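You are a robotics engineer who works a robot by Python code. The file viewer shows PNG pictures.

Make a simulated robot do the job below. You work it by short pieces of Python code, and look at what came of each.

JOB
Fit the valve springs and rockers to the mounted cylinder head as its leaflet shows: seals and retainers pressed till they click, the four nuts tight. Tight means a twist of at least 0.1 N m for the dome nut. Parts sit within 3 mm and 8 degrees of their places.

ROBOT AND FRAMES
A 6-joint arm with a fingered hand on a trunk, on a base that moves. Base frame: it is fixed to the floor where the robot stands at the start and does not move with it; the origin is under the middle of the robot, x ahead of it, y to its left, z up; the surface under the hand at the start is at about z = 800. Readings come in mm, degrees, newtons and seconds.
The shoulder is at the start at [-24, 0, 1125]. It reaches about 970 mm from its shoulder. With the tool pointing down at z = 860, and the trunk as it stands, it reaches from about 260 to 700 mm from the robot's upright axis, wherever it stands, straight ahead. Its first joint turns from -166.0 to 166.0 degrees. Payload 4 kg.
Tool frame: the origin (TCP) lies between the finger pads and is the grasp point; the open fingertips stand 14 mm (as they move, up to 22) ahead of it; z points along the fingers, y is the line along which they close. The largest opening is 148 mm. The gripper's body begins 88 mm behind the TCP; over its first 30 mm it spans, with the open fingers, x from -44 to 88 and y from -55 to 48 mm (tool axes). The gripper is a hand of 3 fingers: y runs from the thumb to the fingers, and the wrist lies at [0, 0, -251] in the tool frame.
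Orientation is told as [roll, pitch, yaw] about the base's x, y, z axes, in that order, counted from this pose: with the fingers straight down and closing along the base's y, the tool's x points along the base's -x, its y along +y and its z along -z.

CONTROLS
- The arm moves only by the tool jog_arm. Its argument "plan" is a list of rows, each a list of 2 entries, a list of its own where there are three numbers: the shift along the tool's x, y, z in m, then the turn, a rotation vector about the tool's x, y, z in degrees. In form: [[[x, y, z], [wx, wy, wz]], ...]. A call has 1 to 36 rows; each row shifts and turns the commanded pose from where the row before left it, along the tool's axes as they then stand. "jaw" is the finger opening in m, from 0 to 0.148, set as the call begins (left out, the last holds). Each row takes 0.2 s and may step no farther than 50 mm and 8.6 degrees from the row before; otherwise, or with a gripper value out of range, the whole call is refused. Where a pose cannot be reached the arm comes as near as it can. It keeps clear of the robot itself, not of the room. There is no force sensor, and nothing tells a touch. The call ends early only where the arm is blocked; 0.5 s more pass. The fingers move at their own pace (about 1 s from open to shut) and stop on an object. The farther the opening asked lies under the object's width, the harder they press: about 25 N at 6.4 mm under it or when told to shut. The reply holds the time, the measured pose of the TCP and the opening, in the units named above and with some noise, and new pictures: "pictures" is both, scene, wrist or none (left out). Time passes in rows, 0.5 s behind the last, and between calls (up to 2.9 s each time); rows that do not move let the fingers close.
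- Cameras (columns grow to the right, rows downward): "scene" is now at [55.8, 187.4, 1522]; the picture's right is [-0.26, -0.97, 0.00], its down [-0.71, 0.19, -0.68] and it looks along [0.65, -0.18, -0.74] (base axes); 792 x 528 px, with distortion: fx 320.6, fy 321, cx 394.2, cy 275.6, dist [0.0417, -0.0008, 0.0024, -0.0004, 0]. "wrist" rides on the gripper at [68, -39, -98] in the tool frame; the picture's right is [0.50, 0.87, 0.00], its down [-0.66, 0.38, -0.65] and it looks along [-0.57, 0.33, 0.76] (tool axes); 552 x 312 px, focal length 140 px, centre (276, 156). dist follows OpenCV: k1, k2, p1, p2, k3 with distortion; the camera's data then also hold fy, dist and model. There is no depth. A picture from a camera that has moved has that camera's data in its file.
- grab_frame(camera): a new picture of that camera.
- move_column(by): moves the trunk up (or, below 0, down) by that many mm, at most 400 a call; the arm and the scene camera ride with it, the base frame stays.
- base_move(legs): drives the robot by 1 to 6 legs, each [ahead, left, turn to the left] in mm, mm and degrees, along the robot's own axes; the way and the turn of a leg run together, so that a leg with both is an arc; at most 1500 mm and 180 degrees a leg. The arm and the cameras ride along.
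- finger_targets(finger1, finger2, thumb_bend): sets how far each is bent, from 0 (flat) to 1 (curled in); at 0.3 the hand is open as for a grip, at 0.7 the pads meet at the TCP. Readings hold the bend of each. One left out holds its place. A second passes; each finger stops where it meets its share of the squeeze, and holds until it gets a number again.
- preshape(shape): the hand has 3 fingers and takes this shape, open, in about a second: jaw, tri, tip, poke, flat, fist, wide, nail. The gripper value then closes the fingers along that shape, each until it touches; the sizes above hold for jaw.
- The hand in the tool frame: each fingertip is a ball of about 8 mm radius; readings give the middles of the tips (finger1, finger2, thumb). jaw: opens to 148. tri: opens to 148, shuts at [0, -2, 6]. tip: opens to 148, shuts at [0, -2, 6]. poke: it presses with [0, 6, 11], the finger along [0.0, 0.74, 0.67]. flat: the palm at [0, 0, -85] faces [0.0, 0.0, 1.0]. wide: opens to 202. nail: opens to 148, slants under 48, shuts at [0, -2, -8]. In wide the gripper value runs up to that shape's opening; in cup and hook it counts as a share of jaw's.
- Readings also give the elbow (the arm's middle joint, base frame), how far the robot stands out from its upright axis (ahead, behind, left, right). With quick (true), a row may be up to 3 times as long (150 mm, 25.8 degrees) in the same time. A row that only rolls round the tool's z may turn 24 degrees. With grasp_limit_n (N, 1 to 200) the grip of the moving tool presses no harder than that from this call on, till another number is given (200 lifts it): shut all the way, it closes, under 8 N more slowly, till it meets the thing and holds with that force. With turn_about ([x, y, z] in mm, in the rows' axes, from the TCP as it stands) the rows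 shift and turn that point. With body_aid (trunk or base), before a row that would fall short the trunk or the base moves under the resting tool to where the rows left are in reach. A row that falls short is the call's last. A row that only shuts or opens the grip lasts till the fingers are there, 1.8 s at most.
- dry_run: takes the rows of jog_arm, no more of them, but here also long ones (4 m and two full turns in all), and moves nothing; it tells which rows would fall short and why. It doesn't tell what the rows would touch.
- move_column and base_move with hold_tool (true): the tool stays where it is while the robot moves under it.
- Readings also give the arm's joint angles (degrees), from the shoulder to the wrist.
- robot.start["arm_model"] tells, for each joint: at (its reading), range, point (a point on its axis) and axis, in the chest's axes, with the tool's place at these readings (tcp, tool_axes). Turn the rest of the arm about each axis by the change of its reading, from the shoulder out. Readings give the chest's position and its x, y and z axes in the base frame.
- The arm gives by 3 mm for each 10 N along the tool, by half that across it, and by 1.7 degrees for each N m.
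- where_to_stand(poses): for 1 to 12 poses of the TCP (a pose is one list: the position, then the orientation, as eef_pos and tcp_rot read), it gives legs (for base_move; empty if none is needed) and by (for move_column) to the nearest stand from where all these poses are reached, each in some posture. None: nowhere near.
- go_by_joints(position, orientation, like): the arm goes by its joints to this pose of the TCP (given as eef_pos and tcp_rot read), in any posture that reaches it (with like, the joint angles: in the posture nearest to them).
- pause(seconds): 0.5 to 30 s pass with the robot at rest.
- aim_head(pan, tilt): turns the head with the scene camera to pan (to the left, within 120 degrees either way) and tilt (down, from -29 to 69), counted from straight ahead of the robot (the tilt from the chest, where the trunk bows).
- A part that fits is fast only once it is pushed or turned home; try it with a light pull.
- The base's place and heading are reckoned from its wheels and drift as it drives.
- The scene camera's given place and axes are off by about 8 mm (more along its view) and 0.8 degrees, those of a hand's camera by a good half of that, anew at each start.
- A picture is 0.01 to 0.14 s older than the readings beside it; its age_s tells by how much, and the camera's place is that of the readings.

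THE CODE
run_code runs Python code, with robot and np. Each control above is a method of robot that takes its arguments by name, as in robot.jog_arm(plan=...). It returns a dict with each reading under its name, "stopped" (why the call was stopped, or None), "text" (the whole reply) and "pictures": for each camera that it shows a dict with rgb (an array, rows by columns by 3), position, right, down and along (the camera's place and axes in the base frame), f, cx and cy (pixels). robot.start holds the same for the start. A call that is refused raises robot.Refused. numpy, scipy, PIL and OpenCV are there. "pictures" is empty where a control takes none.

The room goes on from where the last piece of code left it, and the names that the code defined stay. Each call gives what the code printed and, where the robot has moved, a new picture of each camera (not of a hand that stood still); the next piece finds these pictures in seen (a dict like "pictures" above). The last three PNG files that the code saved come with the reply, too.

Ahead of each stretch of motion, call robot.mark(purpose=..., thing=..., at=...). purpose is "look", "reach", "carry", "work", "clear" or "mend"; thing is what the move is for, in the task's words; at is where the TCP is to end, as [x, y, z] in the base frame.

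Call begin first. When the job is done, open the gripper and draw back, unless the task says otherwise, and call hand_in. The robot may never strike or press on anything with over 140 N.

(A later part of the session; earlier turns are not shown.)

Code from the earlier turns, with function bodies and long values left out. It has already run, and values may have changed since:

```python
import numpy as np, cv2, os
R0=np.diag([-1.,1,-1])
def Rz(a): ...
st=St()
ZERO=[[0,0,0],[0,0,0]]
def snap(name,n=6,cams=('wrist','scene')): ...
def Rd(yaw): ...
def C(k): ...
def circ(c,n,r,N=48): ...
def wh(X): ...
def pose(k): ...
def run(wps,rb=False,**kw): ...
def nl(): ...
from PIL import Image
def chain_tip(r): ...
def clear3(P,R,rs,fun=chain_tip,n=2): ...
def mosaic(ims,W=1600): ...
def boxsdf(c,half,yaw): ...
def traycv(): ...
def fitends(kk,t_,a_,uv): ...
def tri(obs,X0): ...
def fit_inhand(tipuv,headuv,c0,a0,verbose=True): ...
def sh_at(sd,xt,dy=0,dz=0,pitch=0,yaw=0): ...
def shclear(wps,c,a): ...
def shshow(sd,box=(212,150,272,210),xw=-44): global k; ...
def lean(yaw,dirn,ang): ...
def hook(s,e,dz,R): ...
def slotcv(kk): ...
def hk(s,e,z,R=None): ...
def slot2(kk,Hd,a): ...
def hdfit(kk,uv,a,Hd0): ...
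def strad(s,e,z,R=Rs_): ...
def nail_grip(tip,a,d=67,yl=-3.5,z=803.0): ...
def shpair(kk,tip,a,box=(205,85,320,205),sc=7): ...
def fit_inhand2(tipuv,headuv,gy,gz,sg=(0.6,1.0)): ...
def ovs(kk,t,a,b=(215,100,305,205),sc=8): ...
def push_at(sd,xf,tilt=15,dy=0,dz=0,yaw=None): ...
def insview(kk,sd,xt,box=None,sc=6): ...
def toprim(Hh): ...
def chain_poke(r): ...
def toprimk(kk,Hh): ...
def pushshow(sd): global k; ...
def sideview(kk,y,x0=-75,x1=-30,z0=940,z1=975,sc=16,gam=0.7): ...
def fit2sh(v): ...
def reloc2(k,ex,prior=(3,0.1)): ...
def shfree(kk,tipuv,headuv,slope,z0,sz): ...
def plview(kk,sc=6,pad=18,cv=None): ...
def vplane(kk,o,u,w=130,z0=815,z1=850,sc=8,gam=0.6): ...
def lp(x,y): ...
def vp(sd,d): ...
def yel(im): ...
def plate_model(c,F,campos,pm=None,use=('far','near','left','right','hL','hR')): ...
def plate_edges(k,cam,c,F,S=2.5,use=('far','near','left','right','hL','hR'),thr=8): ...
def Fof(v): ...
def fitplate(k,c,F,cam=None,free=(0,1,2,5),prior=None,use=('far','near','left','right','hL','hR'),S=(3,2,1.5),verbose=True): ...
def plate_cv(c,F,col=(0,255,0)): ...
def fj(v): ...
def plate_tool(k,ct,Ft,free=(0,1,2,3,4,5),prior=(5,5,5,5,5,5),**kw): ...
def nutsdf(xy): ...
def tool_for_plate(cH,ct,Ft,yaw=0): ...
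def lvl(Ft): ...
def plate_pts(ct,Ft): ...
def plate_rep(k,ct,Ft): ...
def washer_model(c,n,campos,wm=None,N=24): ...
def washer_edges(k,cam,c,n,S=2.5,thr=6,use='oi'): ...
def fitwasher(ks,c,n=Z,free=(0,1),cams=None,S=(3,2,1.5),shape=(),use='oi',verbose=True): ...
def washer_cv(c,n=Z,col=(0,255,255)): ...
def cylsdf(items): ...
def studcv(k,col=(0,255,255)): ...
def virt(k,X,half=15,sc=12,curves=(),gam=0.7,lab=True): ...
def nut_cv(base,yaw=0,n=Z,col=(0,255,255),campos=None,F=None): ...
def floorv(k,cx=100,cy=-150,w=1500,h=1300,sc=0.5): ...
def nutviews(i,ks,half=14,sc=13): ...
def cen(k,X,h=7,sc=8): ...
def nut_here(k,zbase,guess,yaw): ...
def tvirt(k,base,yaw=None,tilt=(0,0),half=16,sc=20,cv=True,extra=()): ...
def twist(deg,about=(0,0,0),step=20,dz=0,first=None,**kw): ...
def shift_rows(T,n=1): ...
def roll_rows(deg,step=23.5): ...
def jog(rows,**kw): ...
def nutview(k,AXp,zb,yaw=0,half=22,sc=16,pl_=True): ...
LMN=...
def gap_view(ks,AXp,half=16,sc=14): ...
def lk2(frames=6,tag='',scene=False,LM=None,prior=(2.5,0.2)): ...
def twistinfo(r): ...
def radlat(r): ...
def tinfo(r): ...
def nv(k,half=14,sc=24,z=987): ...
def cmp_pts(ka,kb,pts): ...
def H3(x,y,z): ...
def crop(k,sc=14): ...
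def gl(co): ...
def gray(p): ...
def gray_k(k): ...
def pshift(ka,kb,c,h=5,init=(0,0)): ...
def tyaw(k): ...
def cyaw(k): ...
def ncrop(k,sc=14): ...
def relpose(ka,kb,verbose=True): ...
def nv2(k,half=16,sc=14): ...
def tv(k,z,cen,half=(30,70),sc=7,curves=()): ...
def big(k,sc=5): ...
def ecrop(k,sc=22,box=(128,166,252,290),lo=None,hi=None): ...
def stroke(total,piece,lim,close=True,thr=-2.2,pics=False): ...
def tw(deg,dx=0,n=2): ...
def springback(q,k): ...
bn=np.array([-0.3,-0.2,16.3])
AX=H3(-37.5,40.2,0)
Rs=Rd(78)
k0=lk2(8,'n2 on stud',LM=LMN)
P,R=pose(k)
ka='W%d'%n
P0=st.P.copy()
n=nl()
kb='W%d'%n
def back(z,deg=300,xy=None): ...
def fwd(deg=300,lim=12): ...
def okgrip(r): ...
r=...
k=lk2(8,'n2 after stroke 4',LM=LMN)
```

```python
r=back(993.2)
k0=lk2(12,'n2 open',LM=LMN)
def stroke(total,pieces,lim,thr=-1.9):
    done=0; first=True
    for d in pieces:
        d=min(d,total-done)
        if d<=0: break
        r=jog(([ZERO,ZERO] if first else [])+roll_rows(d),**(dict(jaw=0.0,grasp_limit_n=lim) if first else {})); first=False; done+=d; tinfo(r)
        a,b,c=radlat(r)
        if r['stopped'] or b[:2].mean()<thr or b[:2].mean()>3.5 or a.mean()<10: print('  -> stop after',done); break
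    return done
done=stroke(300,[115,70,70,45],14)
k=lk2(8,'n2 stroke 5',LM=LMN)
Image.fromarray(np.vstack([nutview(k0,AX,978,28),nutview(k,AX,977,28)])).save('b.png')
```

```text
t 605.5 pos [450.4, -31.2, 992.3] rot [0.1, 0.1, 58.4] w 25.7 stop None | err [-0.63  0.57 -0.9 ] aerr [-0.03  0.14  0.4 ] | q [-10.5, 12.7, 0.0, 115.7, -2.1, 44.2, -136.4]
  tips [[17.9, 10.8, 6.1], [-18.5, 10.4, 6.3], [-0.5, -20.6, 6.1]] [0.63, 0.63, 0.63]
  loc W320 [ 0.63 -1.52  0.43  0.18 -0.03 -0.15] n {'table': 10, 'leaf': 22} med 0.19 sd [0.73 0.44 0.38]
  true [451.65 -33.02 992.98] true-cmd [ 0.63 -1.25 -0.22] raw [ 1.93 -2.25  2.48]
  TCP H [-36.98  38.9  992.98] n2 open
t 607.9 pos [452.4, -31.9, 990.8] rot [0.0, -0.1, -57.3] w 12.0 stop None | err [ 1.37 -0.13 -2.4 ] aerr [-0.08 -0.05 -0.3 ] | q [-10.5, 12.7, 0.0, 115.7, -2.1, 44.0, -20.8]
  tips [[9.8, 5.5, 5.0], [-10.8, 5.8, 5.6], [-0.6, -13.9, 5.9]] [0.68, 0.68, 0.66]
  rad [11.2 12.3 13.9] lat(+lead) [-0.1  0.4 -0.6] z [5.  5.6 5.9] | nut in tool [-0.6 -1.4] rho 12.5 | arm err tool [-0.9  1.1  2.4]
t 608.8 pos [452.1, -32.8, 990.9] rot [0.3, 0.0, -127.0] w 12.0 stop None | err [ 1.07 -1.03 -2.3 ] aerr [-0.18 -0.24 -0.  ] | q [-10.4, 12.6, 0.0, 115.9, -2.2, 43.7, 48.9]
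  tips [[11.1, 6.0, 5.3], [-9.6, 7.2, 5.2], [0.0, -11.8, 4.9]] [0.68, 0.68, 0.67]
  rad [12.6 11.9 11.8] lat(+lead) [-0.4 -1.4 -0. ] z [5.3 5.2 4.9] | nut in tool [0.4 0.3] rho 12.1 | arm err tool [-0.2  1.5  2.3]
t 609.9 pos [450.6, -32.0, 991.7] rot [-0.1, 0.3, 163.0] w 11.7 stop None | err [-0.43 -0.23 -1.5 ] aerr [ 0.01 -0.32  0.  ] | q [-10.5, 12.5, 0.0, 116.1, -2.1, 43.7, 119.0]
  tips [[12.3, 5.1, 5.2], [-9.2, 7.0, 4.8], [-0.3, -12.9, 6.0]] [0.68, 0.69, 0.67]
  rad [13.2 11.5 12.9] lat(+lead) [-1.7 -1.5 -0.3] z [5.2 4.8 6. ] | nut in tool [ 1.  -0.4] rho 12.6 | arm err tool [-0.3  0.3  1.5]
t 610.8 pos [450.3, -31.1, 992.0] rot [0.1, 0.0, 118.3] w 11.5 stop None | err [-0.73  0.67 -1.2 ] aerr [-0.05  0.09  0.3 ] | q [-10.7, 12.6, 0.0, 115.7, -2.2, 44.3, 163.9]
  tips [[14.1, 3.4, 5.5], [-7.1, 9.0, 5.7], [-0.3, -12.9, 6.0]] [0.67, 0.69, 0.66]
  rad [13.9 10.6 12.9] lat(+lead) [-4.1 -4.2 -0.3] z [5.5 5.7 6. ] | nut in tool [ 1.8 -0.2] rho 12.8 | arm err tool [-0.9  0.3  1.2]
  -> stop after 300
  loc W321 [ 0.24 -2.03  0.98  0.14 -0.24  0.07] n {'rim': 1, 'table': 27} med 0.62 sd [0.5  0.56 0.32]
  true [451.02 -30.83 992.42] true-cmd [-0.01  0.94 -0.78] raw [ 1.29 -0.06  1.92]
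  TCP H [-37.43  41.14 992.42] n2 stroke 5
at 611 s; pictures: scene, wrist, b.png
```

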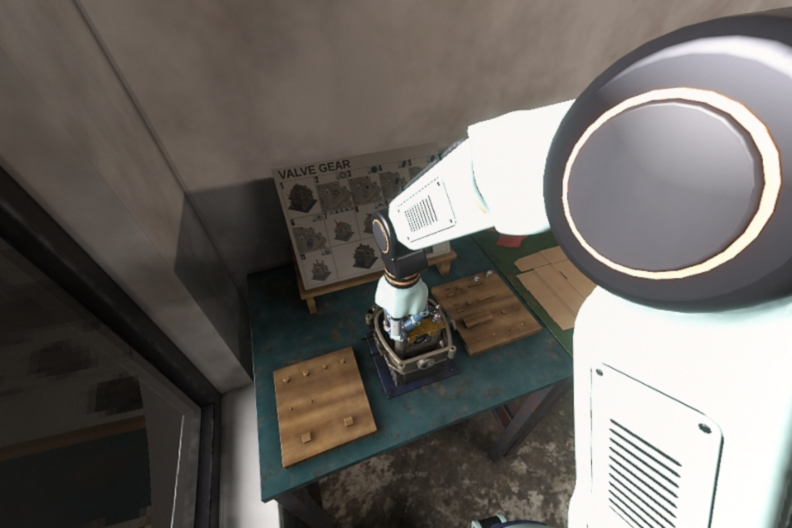

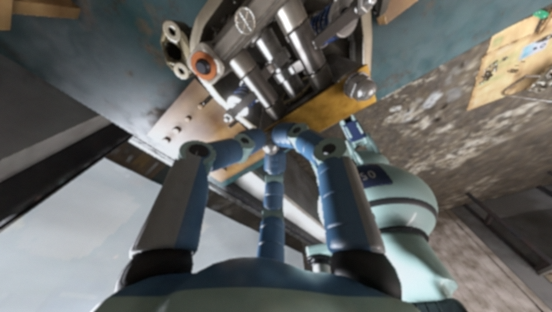

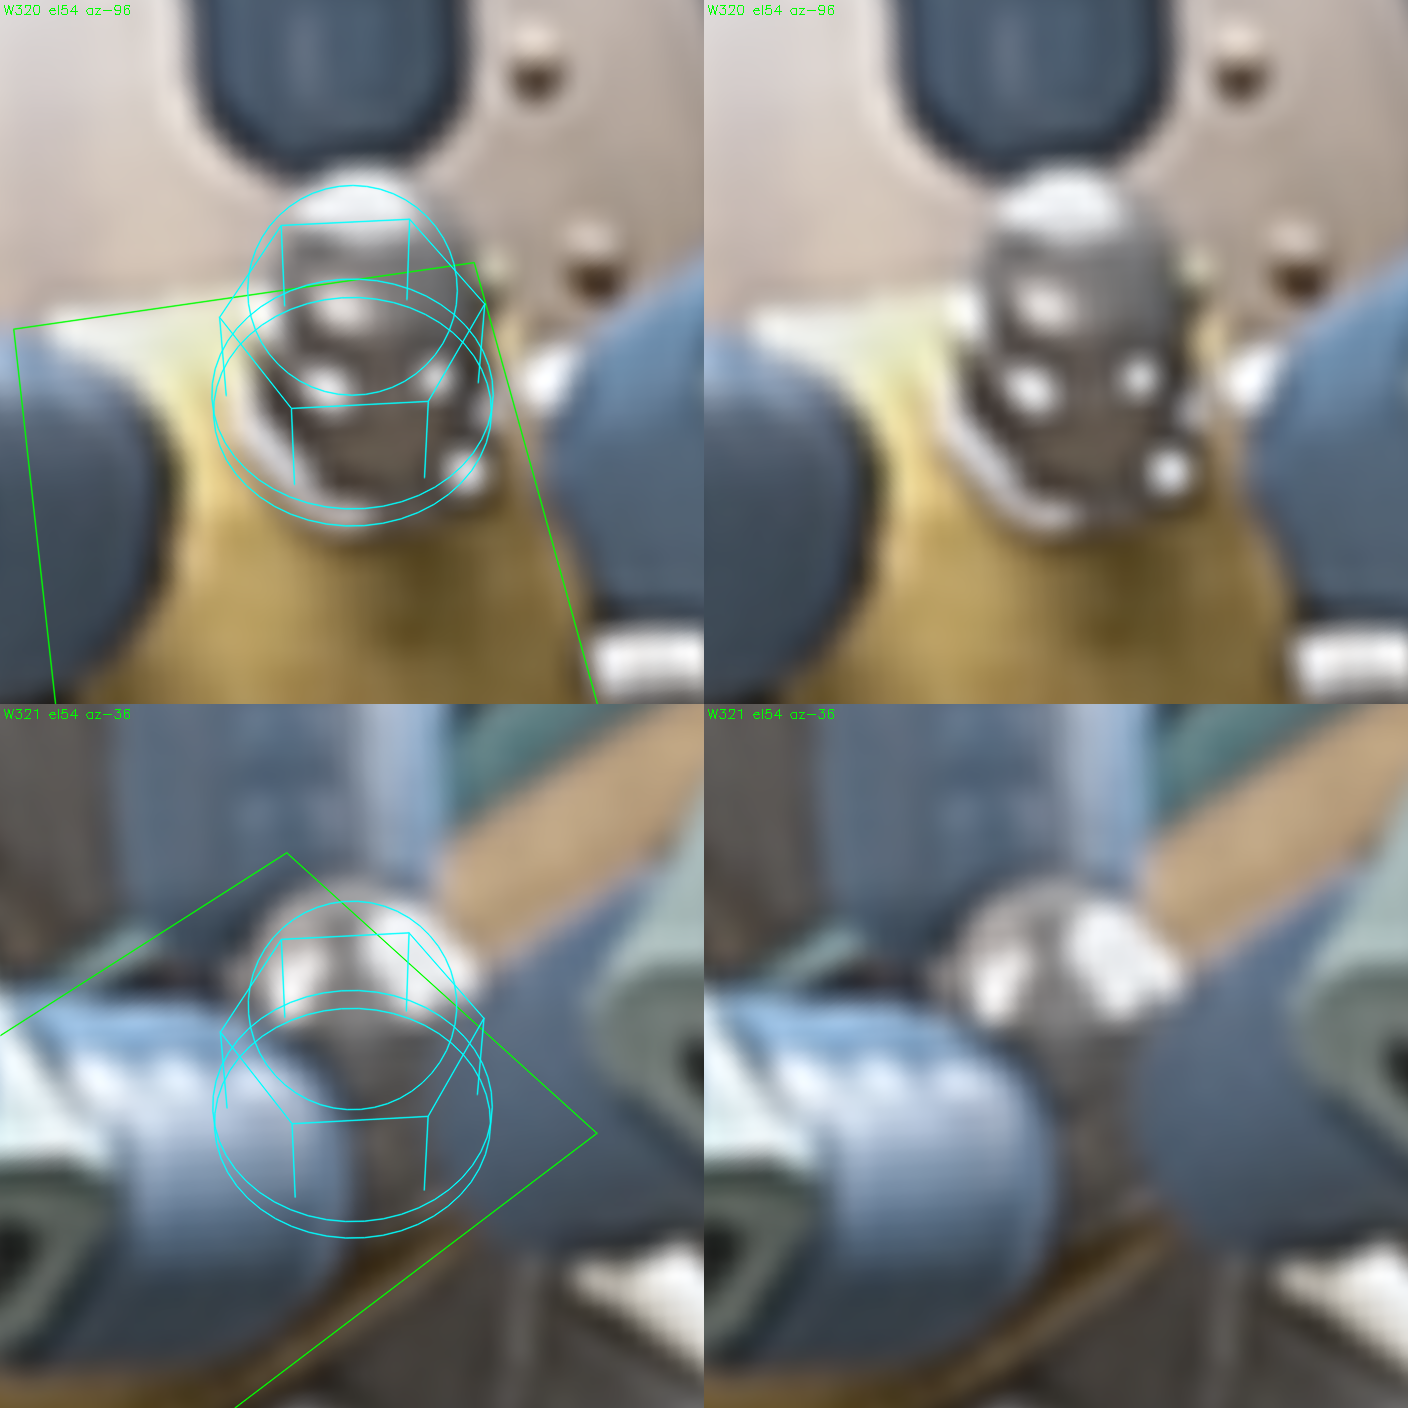

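```python
r=jog([ZERO]+shift_rows(AX+[0,0,992.6])+roll_rows(-82)+[ZERO],jaw=0.026); tinfo(r)
k=lk2(20,LM=LMN)
Image.fromarray(np.hstack([ecrop(k,19),virt(k,AX+[0,0,986],19,19,nut_cv(AX+[0,0,976.5],58,campos=C(k)['position']),gam=0.7)])).save('b.png')
```

```text
t 613.2 pos [449.4, -32.2, 992.6] rot [0.3, 0.1, -159.5] w 26.8 stop None | err [-1.63 -0.43  0.  ] aerr [-0.25 -0.2   0.5 ] | q [-10.6, 12.4, 0.0, 116.2, -2.4, 43.8, 81.8]
  tips [[18.9, 9.9, 5.8], [-17.7, 11.3, 5.0], [0.2, -20.4, 6.2]] [0.63, 0.63, 0.63]
  rad [21.3 21.  20.4] lat(+lead) [-0.9 -0.9  0.2] z [5.8 5.  6.2] | nut in tool [0.2 0.5] rho 20.9 | arm err tool [-1.7 -0.2 -0. ]
  loc W322 [-1.55 -0.86 -0.8  -0.02  0.06 -0.02] n {'table': 2} med 0.42 sd [1.52 1.44 2.12]
  true [448.95 -30.1  991.59] true-cmd [-2.08  1.68 -1.01] raw [-0.78  0.68  1.69]
  TCP H [-39.43  42.04 991.59]
at 613 s; pictures: scene, wrist, b.png
```

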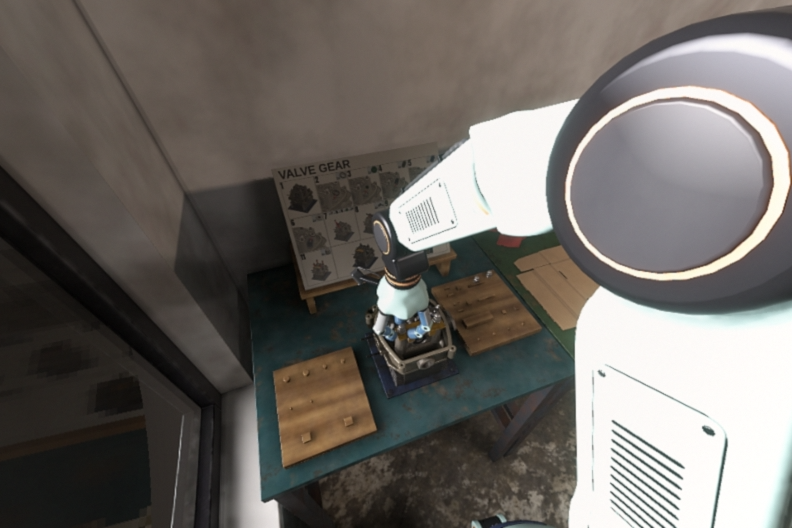

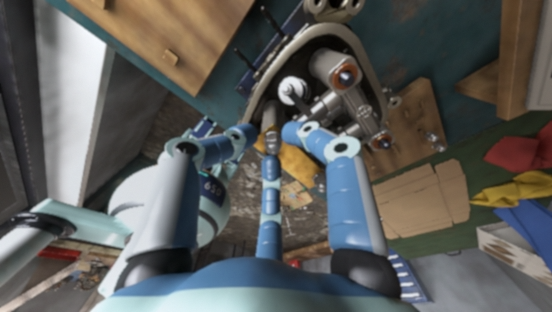

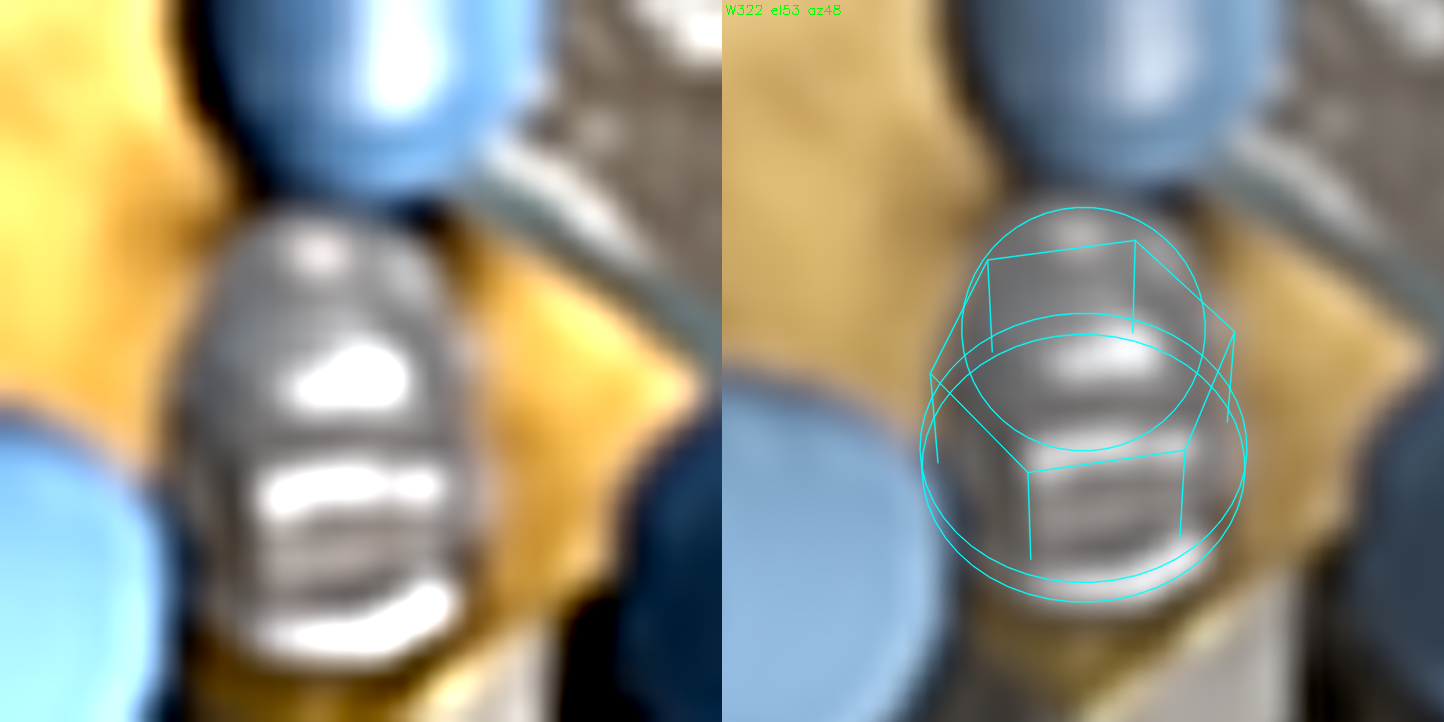

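```python
def firm(deg=11,dx=1.5):
    st.lead=0.0
    r=jog([ZERO,ZERO]+tw(deg,dx,3)+[ZERO]*3,jaw=0.0,grasp_limit_n=25); tinfo(r)
    n=nl(); snap(n,14,cams=('wrist',)); return r,'W%d'%n
def letgo(ka):
    r=jog([ZERO,ZERO],jaw=0.026); tinfo(r)
    n=nl(); snap(n,16,cams=('wrist',)); kb='W%d'%n; q=relpose(ka,kb); springback(q,ka); return kb
k0=k
r,ka=firm(11,1.8)
Image.fromarray(np.hstack([ncrop(k0),ncrop(ka)])).save('b.png')
```

```text
t 615.7 pos [449.4, -31.3, 990.8] rot [-0.1, 0.1, -170.5] w 10.5 stop None | err [-3.4   0.19 -1.8 ] aerr [ 0.11 -0.08  0.5 ] | q [-10.5, 12.7, 0.0, 115.9, -1.9, 44.0, 92.4]
  tips [[14.2, 5.9, 5.1], [-8.5, 8.6, 5.0], [-0.5, -10.0, 5.0]] [0.67, 0.69, 0.68]
  rad [15.2 11.7 10. ] lat(+lead) [-2.  -3.2 -0.5] z [5.1 5.  5. ] | nut in tool [2.2 2.2] rho 12.5 | arm err tool [-3.3 -0.7  1.8]
at 616 s; pictures: scene, wrist, b.png
```

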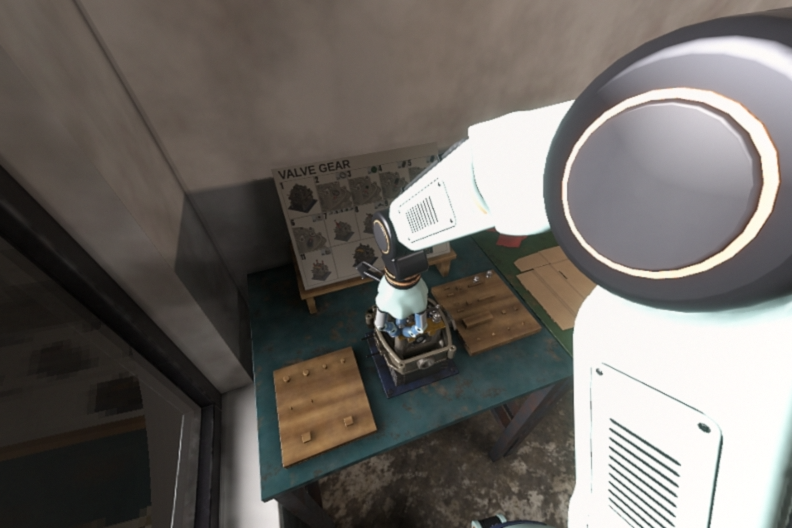

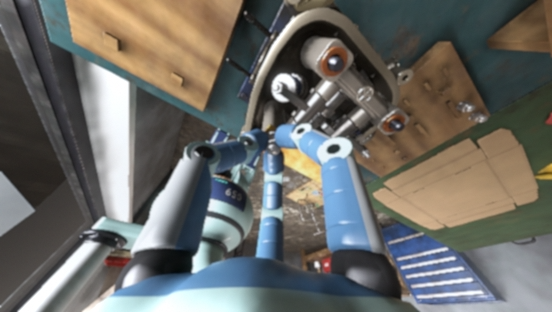

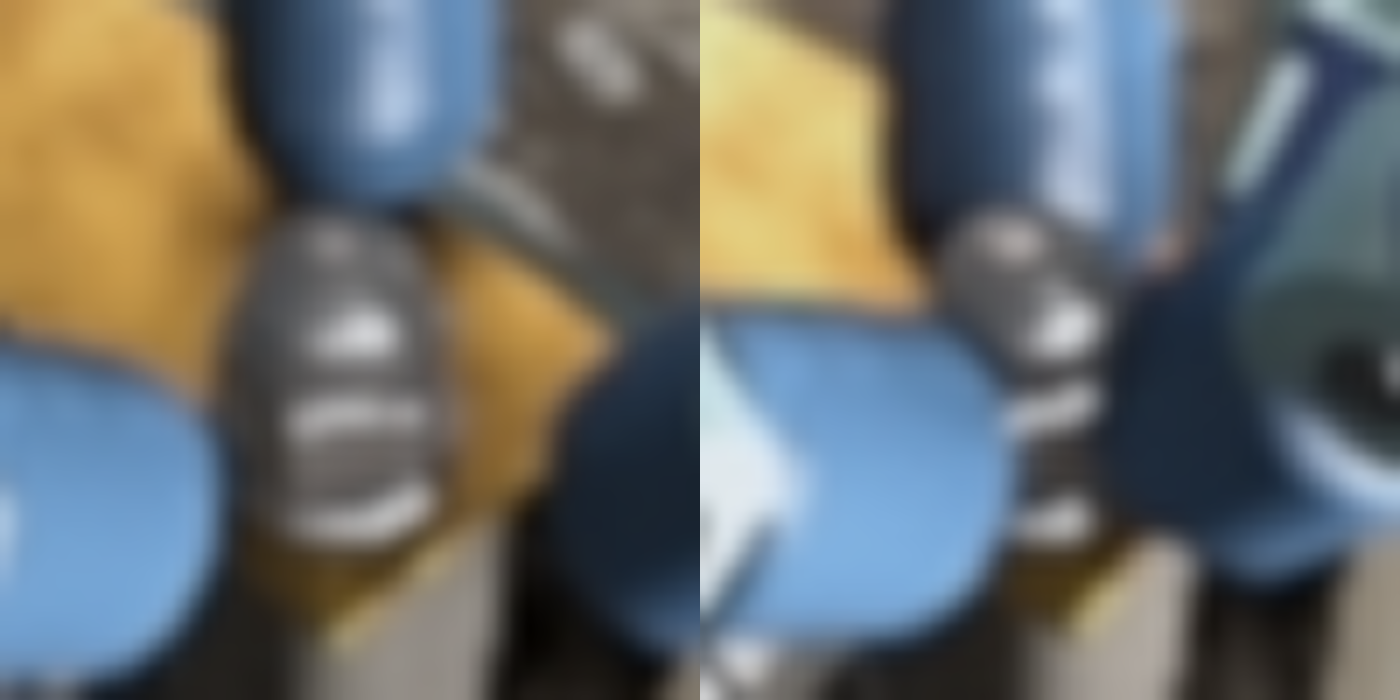

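```python
kb=letgo(ka)
Image.fromarray(np.hstack([ecrop(k0,19,lo=10,hi=200),ecrop(kb,19,lo=10,hi=200)])).save('b.png')
```

```text
t 616.9 pos [452.2, -30.5, 991.0] rot [0.1, 0.2, -170.6] w 25.5 stop None | err [-0.6   0.99 -1.6 ] aerr [-0.07 -0.21  0.4 ] | q [-10.5, 12.7, 0.0, 115.6, -2.0, 44.0, 92.6]
  tips [[18.6, 9.7, 5.6], [-20.1, 11.6, 6.2], [0.6, -20.5, 6.2]] [0.63, 0.63, 0.63]
  rad [21.  23.2 20.5] lat(+lead) [-0.9  0.   0.6] z [5.6 6.2 6.2] | nut in tool [-1.2  1. ] rho 21.6 | arm err tool [-0.4 -1.1  1.6]
W323 -> W324 n 139 rot [ 0.07 -0.3  -0.23] sd [0.04 0.05 0.03] cam shift [ 2.86 -0.12  1.57] med 0.293
  TCP shift [3.19 0.24 1.19] roll -0.23 -> T 0.136  with q1 share taken out 0.155
at 617 s; pictures: scene, wrist, b.png
```

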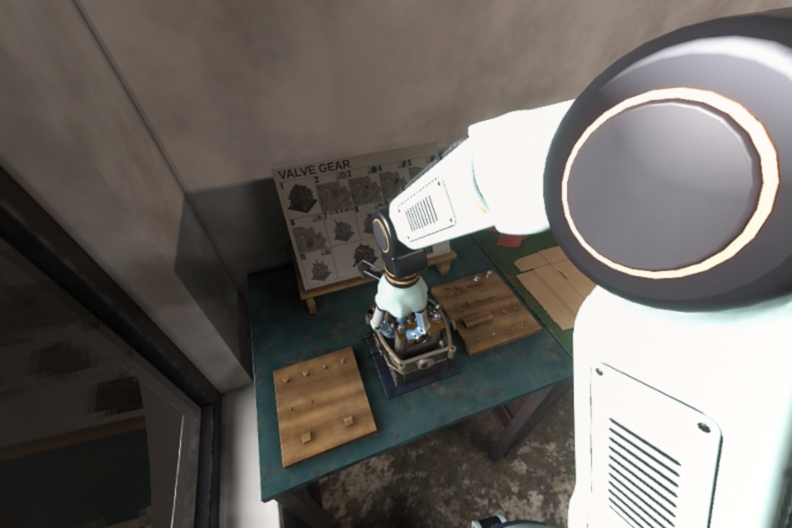

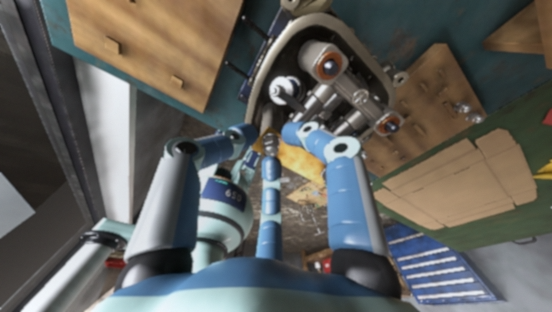

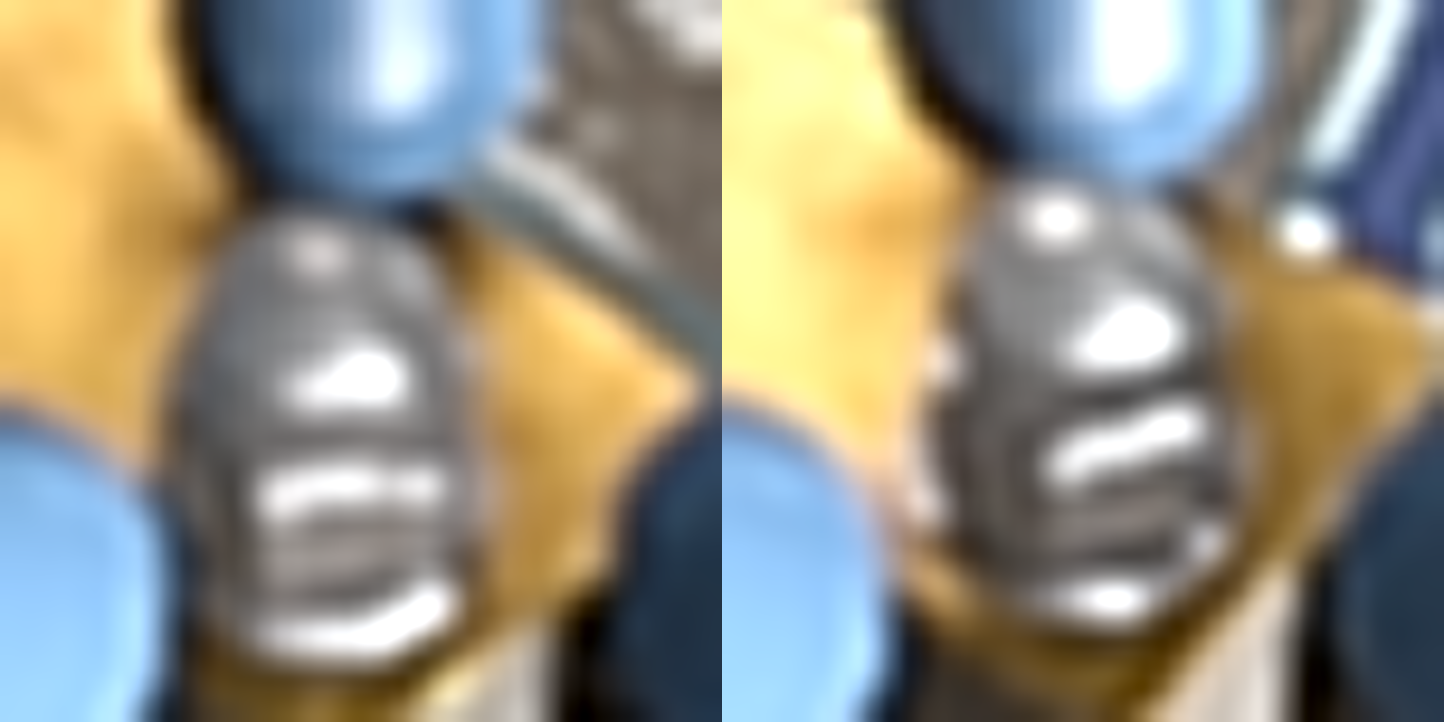

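```python
st.lead=0.0
NR=np.array([451.9,-32.6])      # nut axis in the robot's readings
def cmd_from_reading(xy,z): return np.r_[xy,z]    # st.P and the readings agree but for play
def side_pose(NR,psi,xb,b,rad=21.0,z=992.8):
    R=Rd(psi); nt=np.array([-xb,-rad+b,0.0]); return np.r_[NR,z]-R@nt,R
def nut_in_tool(r,NR):
    return (st.R.T@(np.r_[NR,0]-np.r_[r['eef_pos'][:2],0]))[:2]
Pa,Ra=side_pose(NR,-156,-17.0,7.8); Pb,_=side_pose(NR,-156,-12.5,7.8); Pc,_=side_pose(NR,-156,-8.5,7.8)
mid=(st.P+Pa)/2+Ra@[-1.5,-1.5,0]
wps=[(mid,Rd(-163.5),50),(Pa,Ra,50),(Pb,Ra,50),(Pc,Ra,50)]
print([clear3(w[0],w[1],(21,)*3,chain_tip,2) for w in wps])
robot.mark(purpose='work',thing='dome nut 2',at=[float(x) for x in Pc])
r=run(wps,hold=1,grasp_limit_n=200); tinfo(r)
nt=nut_in_tool(r,NR); th=np.array(r['fingertips'][2]); print('nut in tool',nt.round(1),'ball - nut',(th[:2]-nt).round(1))
n=nl(); snap(n,14,cams=('wrist',)); k1='W%d'%n
def toolview(k,nt,zb,yaw_w,ball=None,half=20,sc=18):
    P,R=pose(k); b=P+R@np.r_[nt,zb]; cv_=nut_cv(b,yaw_w,campos=C(k)['position'])
    if ball is not None:
        c_=P+R@np.array(ball); cv_=cv_+[(circ(c_,c_-C(k)['position'],8),(255,255,0))]
    return np.hstack([virt(k,b+[0,0,9],half,sc,cv_),virt(k,b+[0,0,9],half,sc)])
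Image.fromarray(toolview(k1,nt,r['eef_pos'][2]-976.6,57,th)).save('b.png')
```

```text
[[(3.7, 'plateH', 'f2l2'), (4.9, 'stud', 'f2l2')], [(3.8, 'plateH', 'f0l2'), (6.7, 'stud', 'f2l2')], [(2.9, 'stud', 'f2l2'), (3.8, 'plateH', 'f1l2')], [(-0.0, 'stud', 'f2l2'), (3.8, 'plateH', 'f1l2')]]
t 618.4 pos [445.9, -47.6, 992.3] rot [0.2, -0.2, -155.8] w 25.6 stop None | err [-3.6   0.52 -0.5 ] aerr [-0.26  0.1   0.2 ] | q [-8.5, 11.9, 0.0, 116.8, -1.9, 44.0, 75.7]
  tips [[18.6, 9.7, 5.6], [-22.9, 10.0, 7.3], [0.6, -20.5, 6.2]] [0.63, 0.6, 0.63]
  rad [21.  24.8 20.5] lat(+lead) [-0.9  2.8  0.6] z [5.6 7.3 6.2] | nut in tool [-2.2  1.6] rho 22.3 | arm err tool [-3.1 -1.9  0.5]
nut in tool [ 11.6 -11.3] ball - nut [-11.   -9.2]
at 618 s; pictures: scene, wrist, b.png
```

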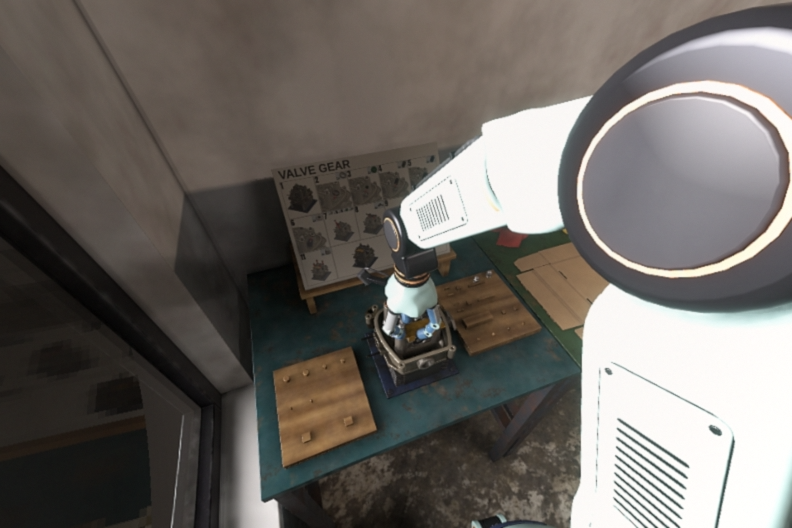

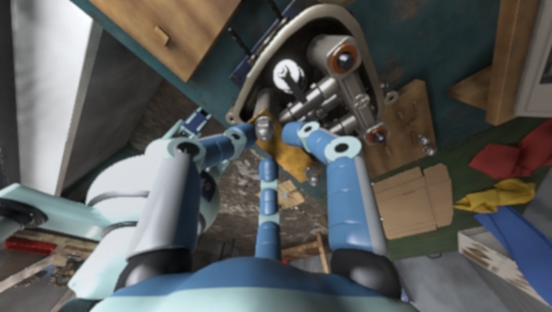

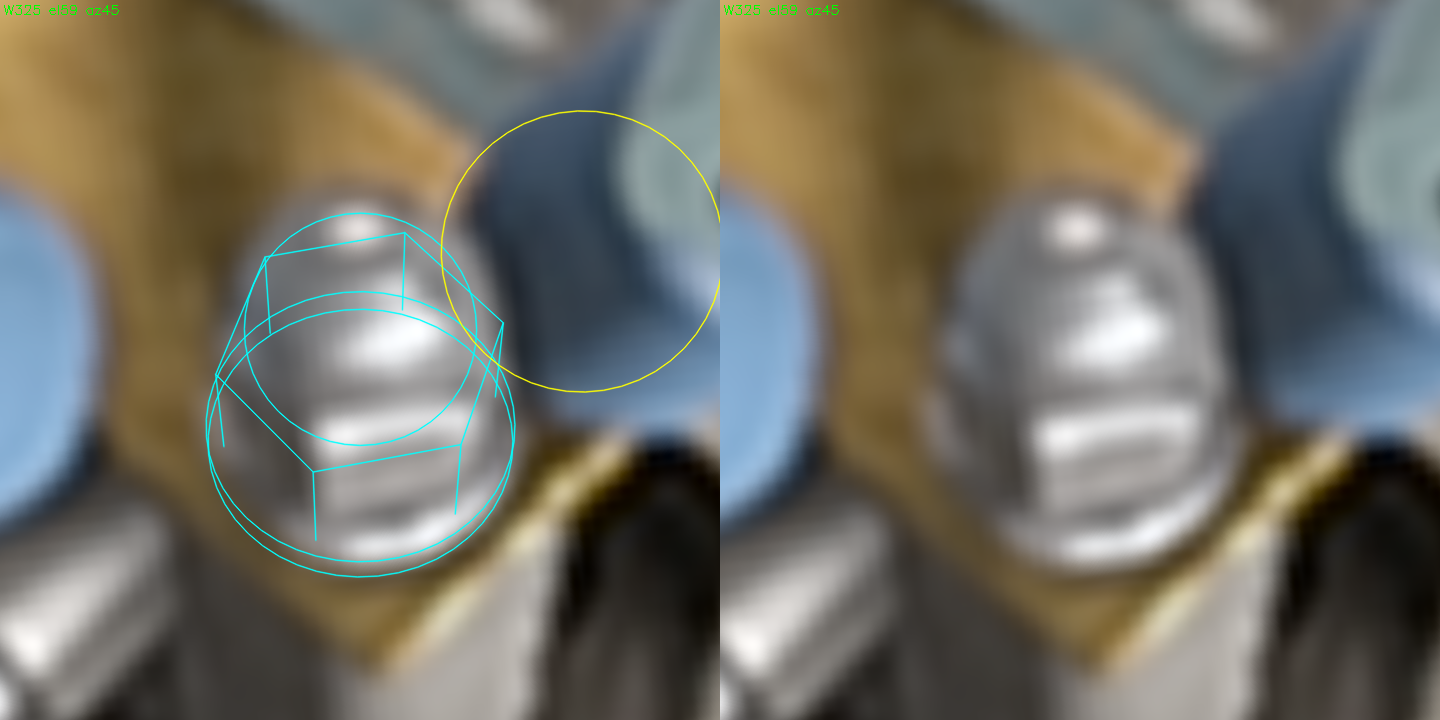

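```python
P1=st.P+st.R@[-1.0,1.3,0]+[0,0,1.3]; P2=P1+st.R@[4,0,0]; P3=P1+st.R@[7.5,0,0]
r=run([(P1,Ra,50),(P2,Ra,50),(P3,Ra,50)],hold=2); tinfo(r)
nt=nut_in_tool(r,NR); th=np.array(r['fingertips'][2]); print('nut in tool',nt.round(1),'ball - nut',(th[:2]-nt).round(1))
n=nl(); snap(n,14,cams=('wrist',)); k2='W%d'%n; relpose(k1,k2)
Image.fromarray(toolview(k2,nt,r['eef_pos'][2]-976.6,57,th)).save('b.png')
```

```text
t 619.9 pos [453.4, -43.4, 993.6] rot [0.1, 0.1, -155.6] w 26.9 stop None | err [-2.57  3.26 -0.5 ] aerr [-0.05 -0.13  0.4 ] | q [-8.6, 12.5, 0.0, 115.4, -1.6, 44.5, 75.4]
  tips [[18.6, 9.7, 5.6], [-18.3, 10.3, 5.5], [-0.2, -25.8, 6.7]] [0.63, 0.63, 0.62]
  rad [21.  21.  25.8] lat(+lead) [-0.9  0.2 -0.2] z [5.6 5.5 6.7] | nut in tool [-0.1 -3.1] rho 22.7 | arm err tool [-1.  -4.   0.5]
nut in tool [  3.  -10.5] ball - nut [ -3.2 -15.3]
W325 -> W326 n 126 rot [ 0.25 -0.2   0.06] sd [0.1  0.05 0.04] cam shift [6.56 2.3  2.32] med 0.354
at 620 s; pictures: scene, wrist, b.png
```

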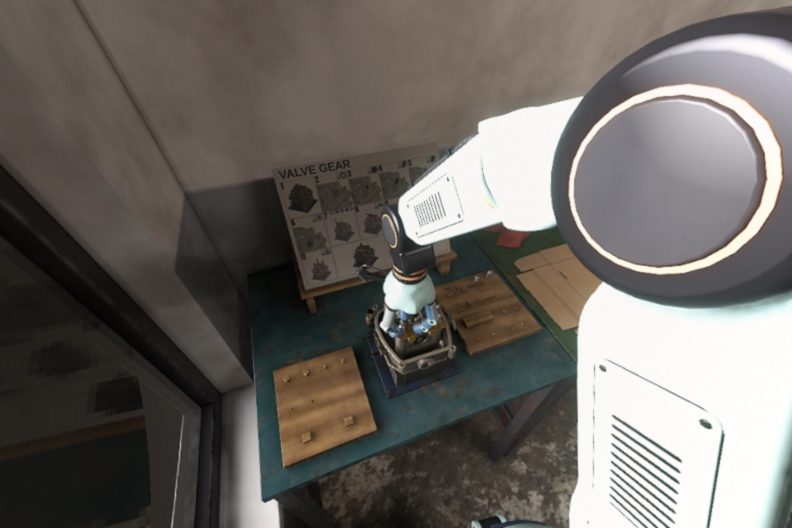

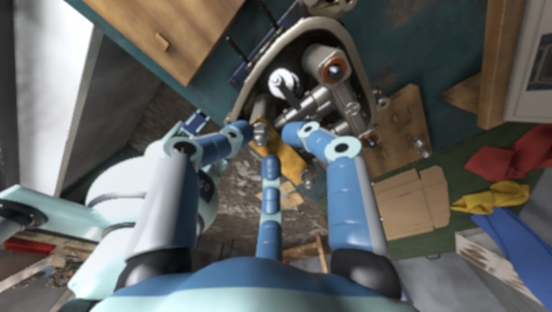

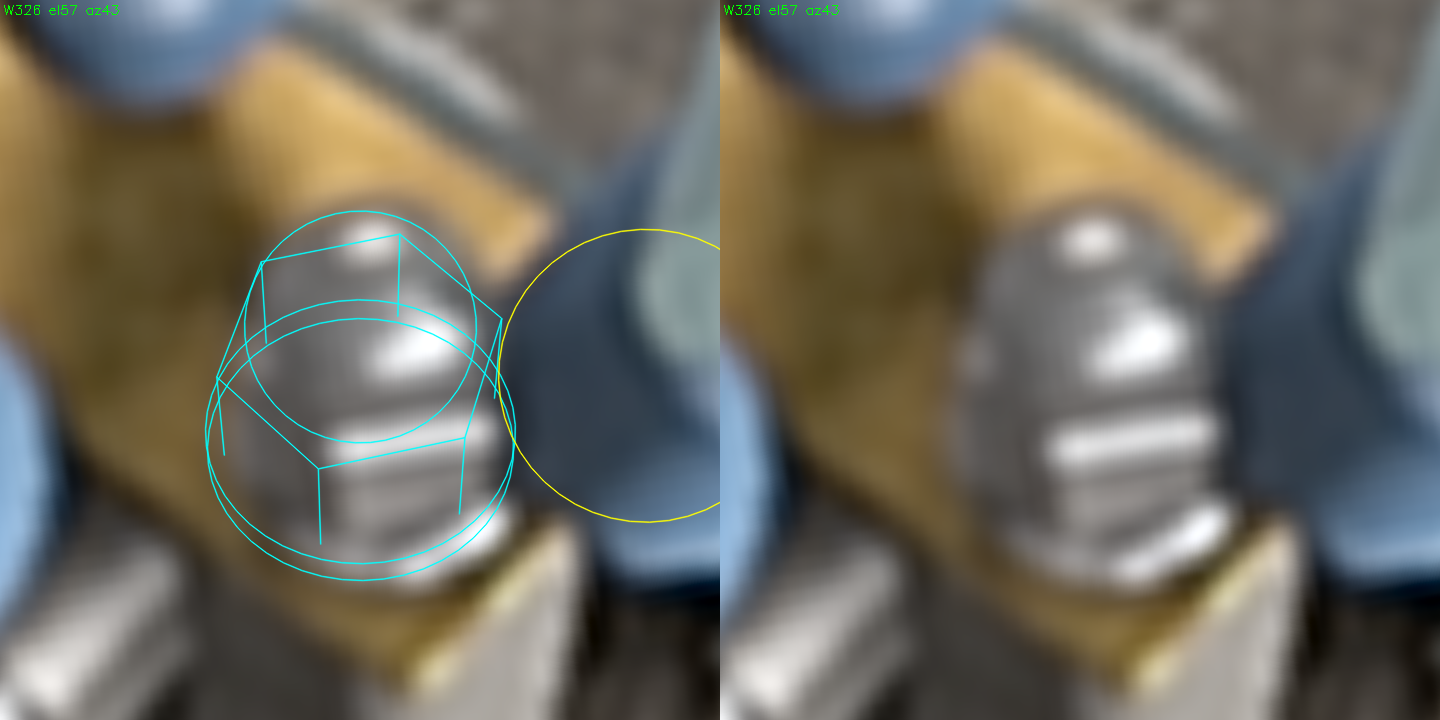

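```python
def orbit(NRxy,deg,dxy=(0,0),n=3):
    """turn the commanded pose clockwise about the nut's axis while it gains dxy along the tool's axes"""
    c=np.r_[NRxy,st.P[2]]; o=st.R.T@(st.P-c); out=[]
    for i in range(1,n+1):
        R=st.R@Rz(deg*i/n); out.append((c+R@(o+np.r_[dxy,0]*i/n),R,50))
    return out
def tstate(r,NRxy,flat_w,play=2.0):
    nt=nut_in_tool(r,NRxy); th=np.array(r['fingertips'][2]); d=th[:2]-nt
    e=st.R.T@(np.array(r['eef_pos'])-st.P); m=np.linalg.norm(e[:2]); F=-e[:2]/m*max(m-play,0)/0.15
    psi=np.degrees(np.arctan2((st.R@R0.T)[1,0],(st.R@R0.T)[0,0])); a=np.degrees(np.arctan2(d[1],d[0]))
    ns=psi+180-flat_w+60*np.arange(-12,12); an=ns[np.argmin(np.abs(ns-a))]; nn=np.array([np.cos(np.radians(an)),np.sin(np.radians(an))]); tt=np.array([-nn[1],nn[0]])
    s=d@tt; c=6.5*nn+np.clip(s,-3.75,3.75)*tt; T=c[0]*F[1]-c[1]*F[0]
    ang_=np.degrees(np.arctan2(F@tt,-F@nn))
    print('  nut in tool',nt.round(1),'ball-nut',d.round(1),'dist along normal %.1f s %.1f alpha %.0f'%(d@nn,s,(-90-an+180)%360-180),'F',F.round(0),'angle %.0f'%ang_,'T %.3f'%(T/1000),'roll err %.1f'%((r['tcp_rot'][2]-psi+180)%360-180))
    return T/1000,s,ang_
tstate(r,NR,57)
w1=[(st.P+st.R@[0,4.5,0],st.R,50)]; Psave,Rsave=st.P.copy(),st.R.copy(); st.P=w1[0][0]; w2=orbit(NR,35,(0,2.0),5); st.P=Psave
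r=run(w1+w2,hold=1); tinfo(r); tstate(r,NR,57)
nt=nut_in_tool(r,NR); th=np.array(r['fingertips'][2])
n=nl(); snap(n,14,cams=('wrist',)); k3='W%d'%n
Image.fromarray(toolview(k3,nt,r['eef_pos'][2]-976.6,57,th)).save('b.png')
```

```text
nut in tool [  3.  -10.5] ball-nut [ -3.2 -15.3] dist along normal 15.5 s -2.4 alpha 3 F [ 4. 14.] angle 11 T -0.016 roll err 0.4
t 621.8 pos [441.1, -46.7, 994.7] rot [0.0, 0.1, 170.0] w 27.6 stop None | err [-4.83  6.13  0.6 ] aerr [-0.02 -0.1   1.  ] | q [-8.3, 11.3, 0.0, 117.5, -1.4, 43.8, 109.2]
  tips [[18.6, 9.7, 5.6], [-18.3, 10.3, 5.5], [-0.2, -25.8, 6.7]] [0.63, 0.63, 0.62]
  rad [21.  21.  25.8] lat(+lead) [-0.9  0.2 -0.2] z [5.6 5.5 6.7] | nut in tool [-0.1 -3.1] rho 22.7 | arm err tool [-5.9 -5.1 -0.6]
  nut in tool [  7.9 -15.9] ball-nut [-8.1 -9.9] dist along normal 12.8 s -0.3 alpha 38 F [29. 25.] angle 11 T 0.038 roll err 1.0
at 622 s; pictures: scene, wrist, b.png
```

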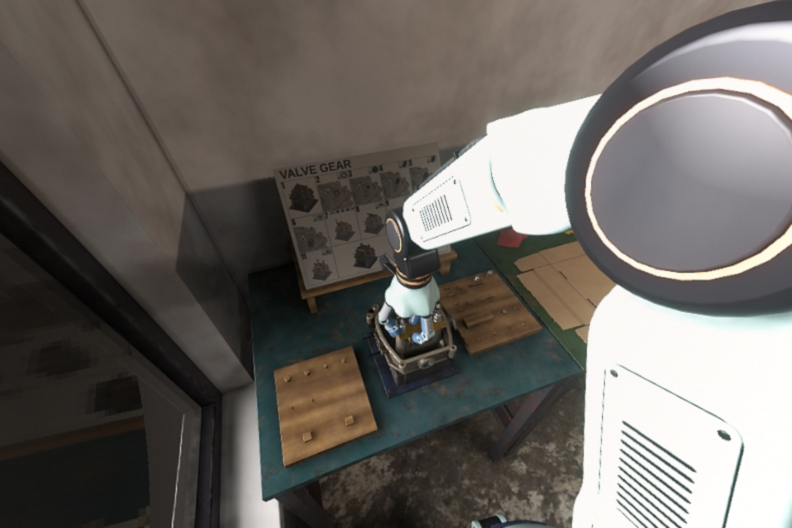

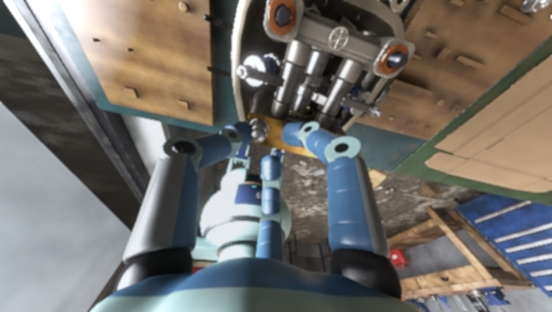

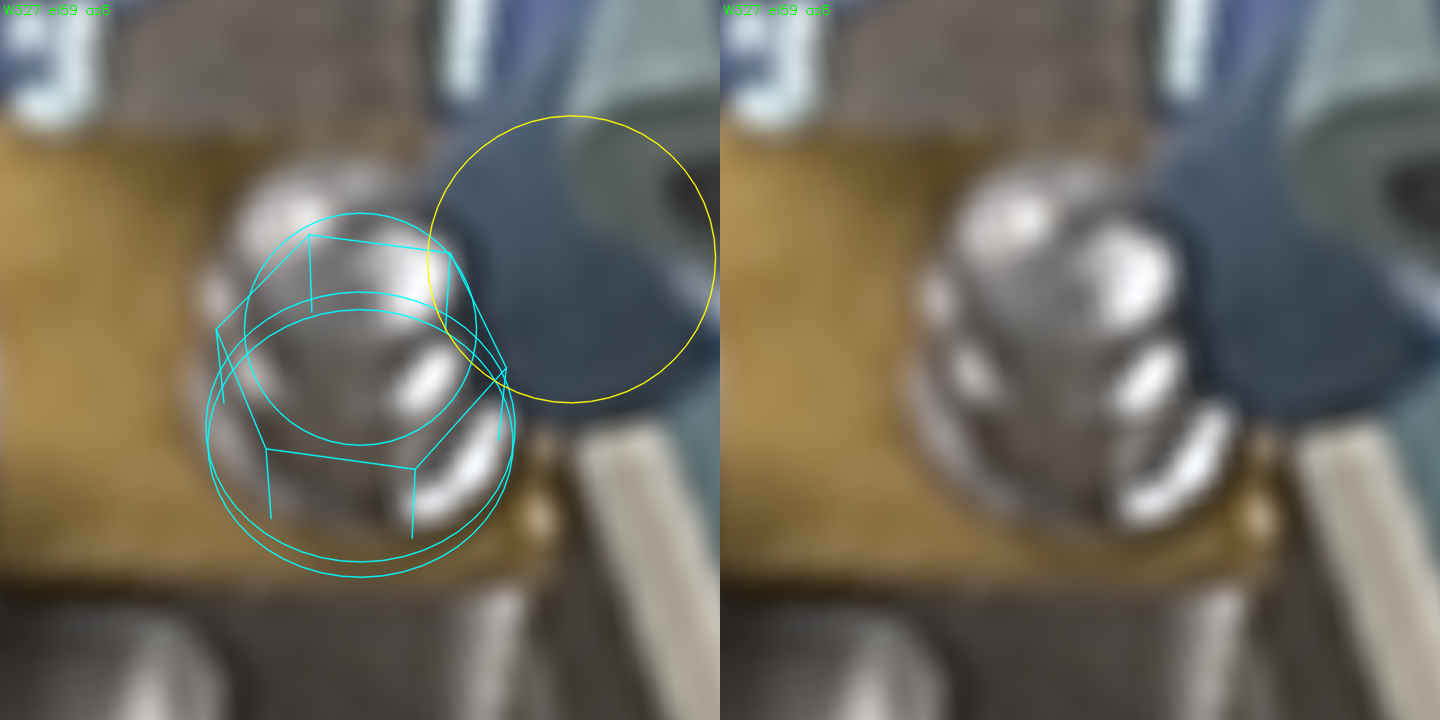

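```python
r=run([(st.P+st.R@[1.0,0,0],st.R,50),(st.P+st.R@[2.0,0,0],st.R,50)],hold=2); tinfo(r); tstate(r,NR+[-2.6,-1.0],57)
nt=nut_in_tool(r,NR+[-2.6,-1.0]); th=np.array(r['fingertips'][2])
n=nl(); snap(n,14,cams=('wrist',)); k4='W%d'%n; relpose(k3,k4)
Image.fromarray(toolview(k4,nt,r['eef_pos'][2]-976.6,57,th)).save('b.png')
```

```text
t 622.8 pos [441.9, -45.0, 993.1] rot [-0.3, 0.0, 170.0] w 26.7 stop None | err [-5.99  8.21 -1.  ] aerr [ 0.29 -0.05  1.  ] | q [-8.3, 11.4, 0.0, 117.5, -1.1, 43.7, 109.1]
  tips [[18.6, 9.7, 5.6], [-18.3, 10.3, 5.5], [0.0, -23.7, 6.7]] [0.63, 0.63, 0.63]
  rad [21.  21.  23.7] lat(+lead) [-0.9  0.2 -0. ] z [5.6 5.5 6.7] | nut in tool [-0.  -1.8] rho 21.9 | arm err tool [-7.5 -6.9  1. ]
  nut in tool [  5.1 -12.6] ball-nut [ -5.1 -11.1] dist along normal 11.9 s 2.8 alpha 38 F [40. 37.] angle 9 T 0.208 roll err 1.0
W327 -> W328 n 214 rot [ 0.2  -0.06 -0.1 ] sd [0.01 0.02 0.01] cam shift [ 0.26  0.73 -0.23] med 0.144
at 623 s; pictures: scene, wrist, b.png
```

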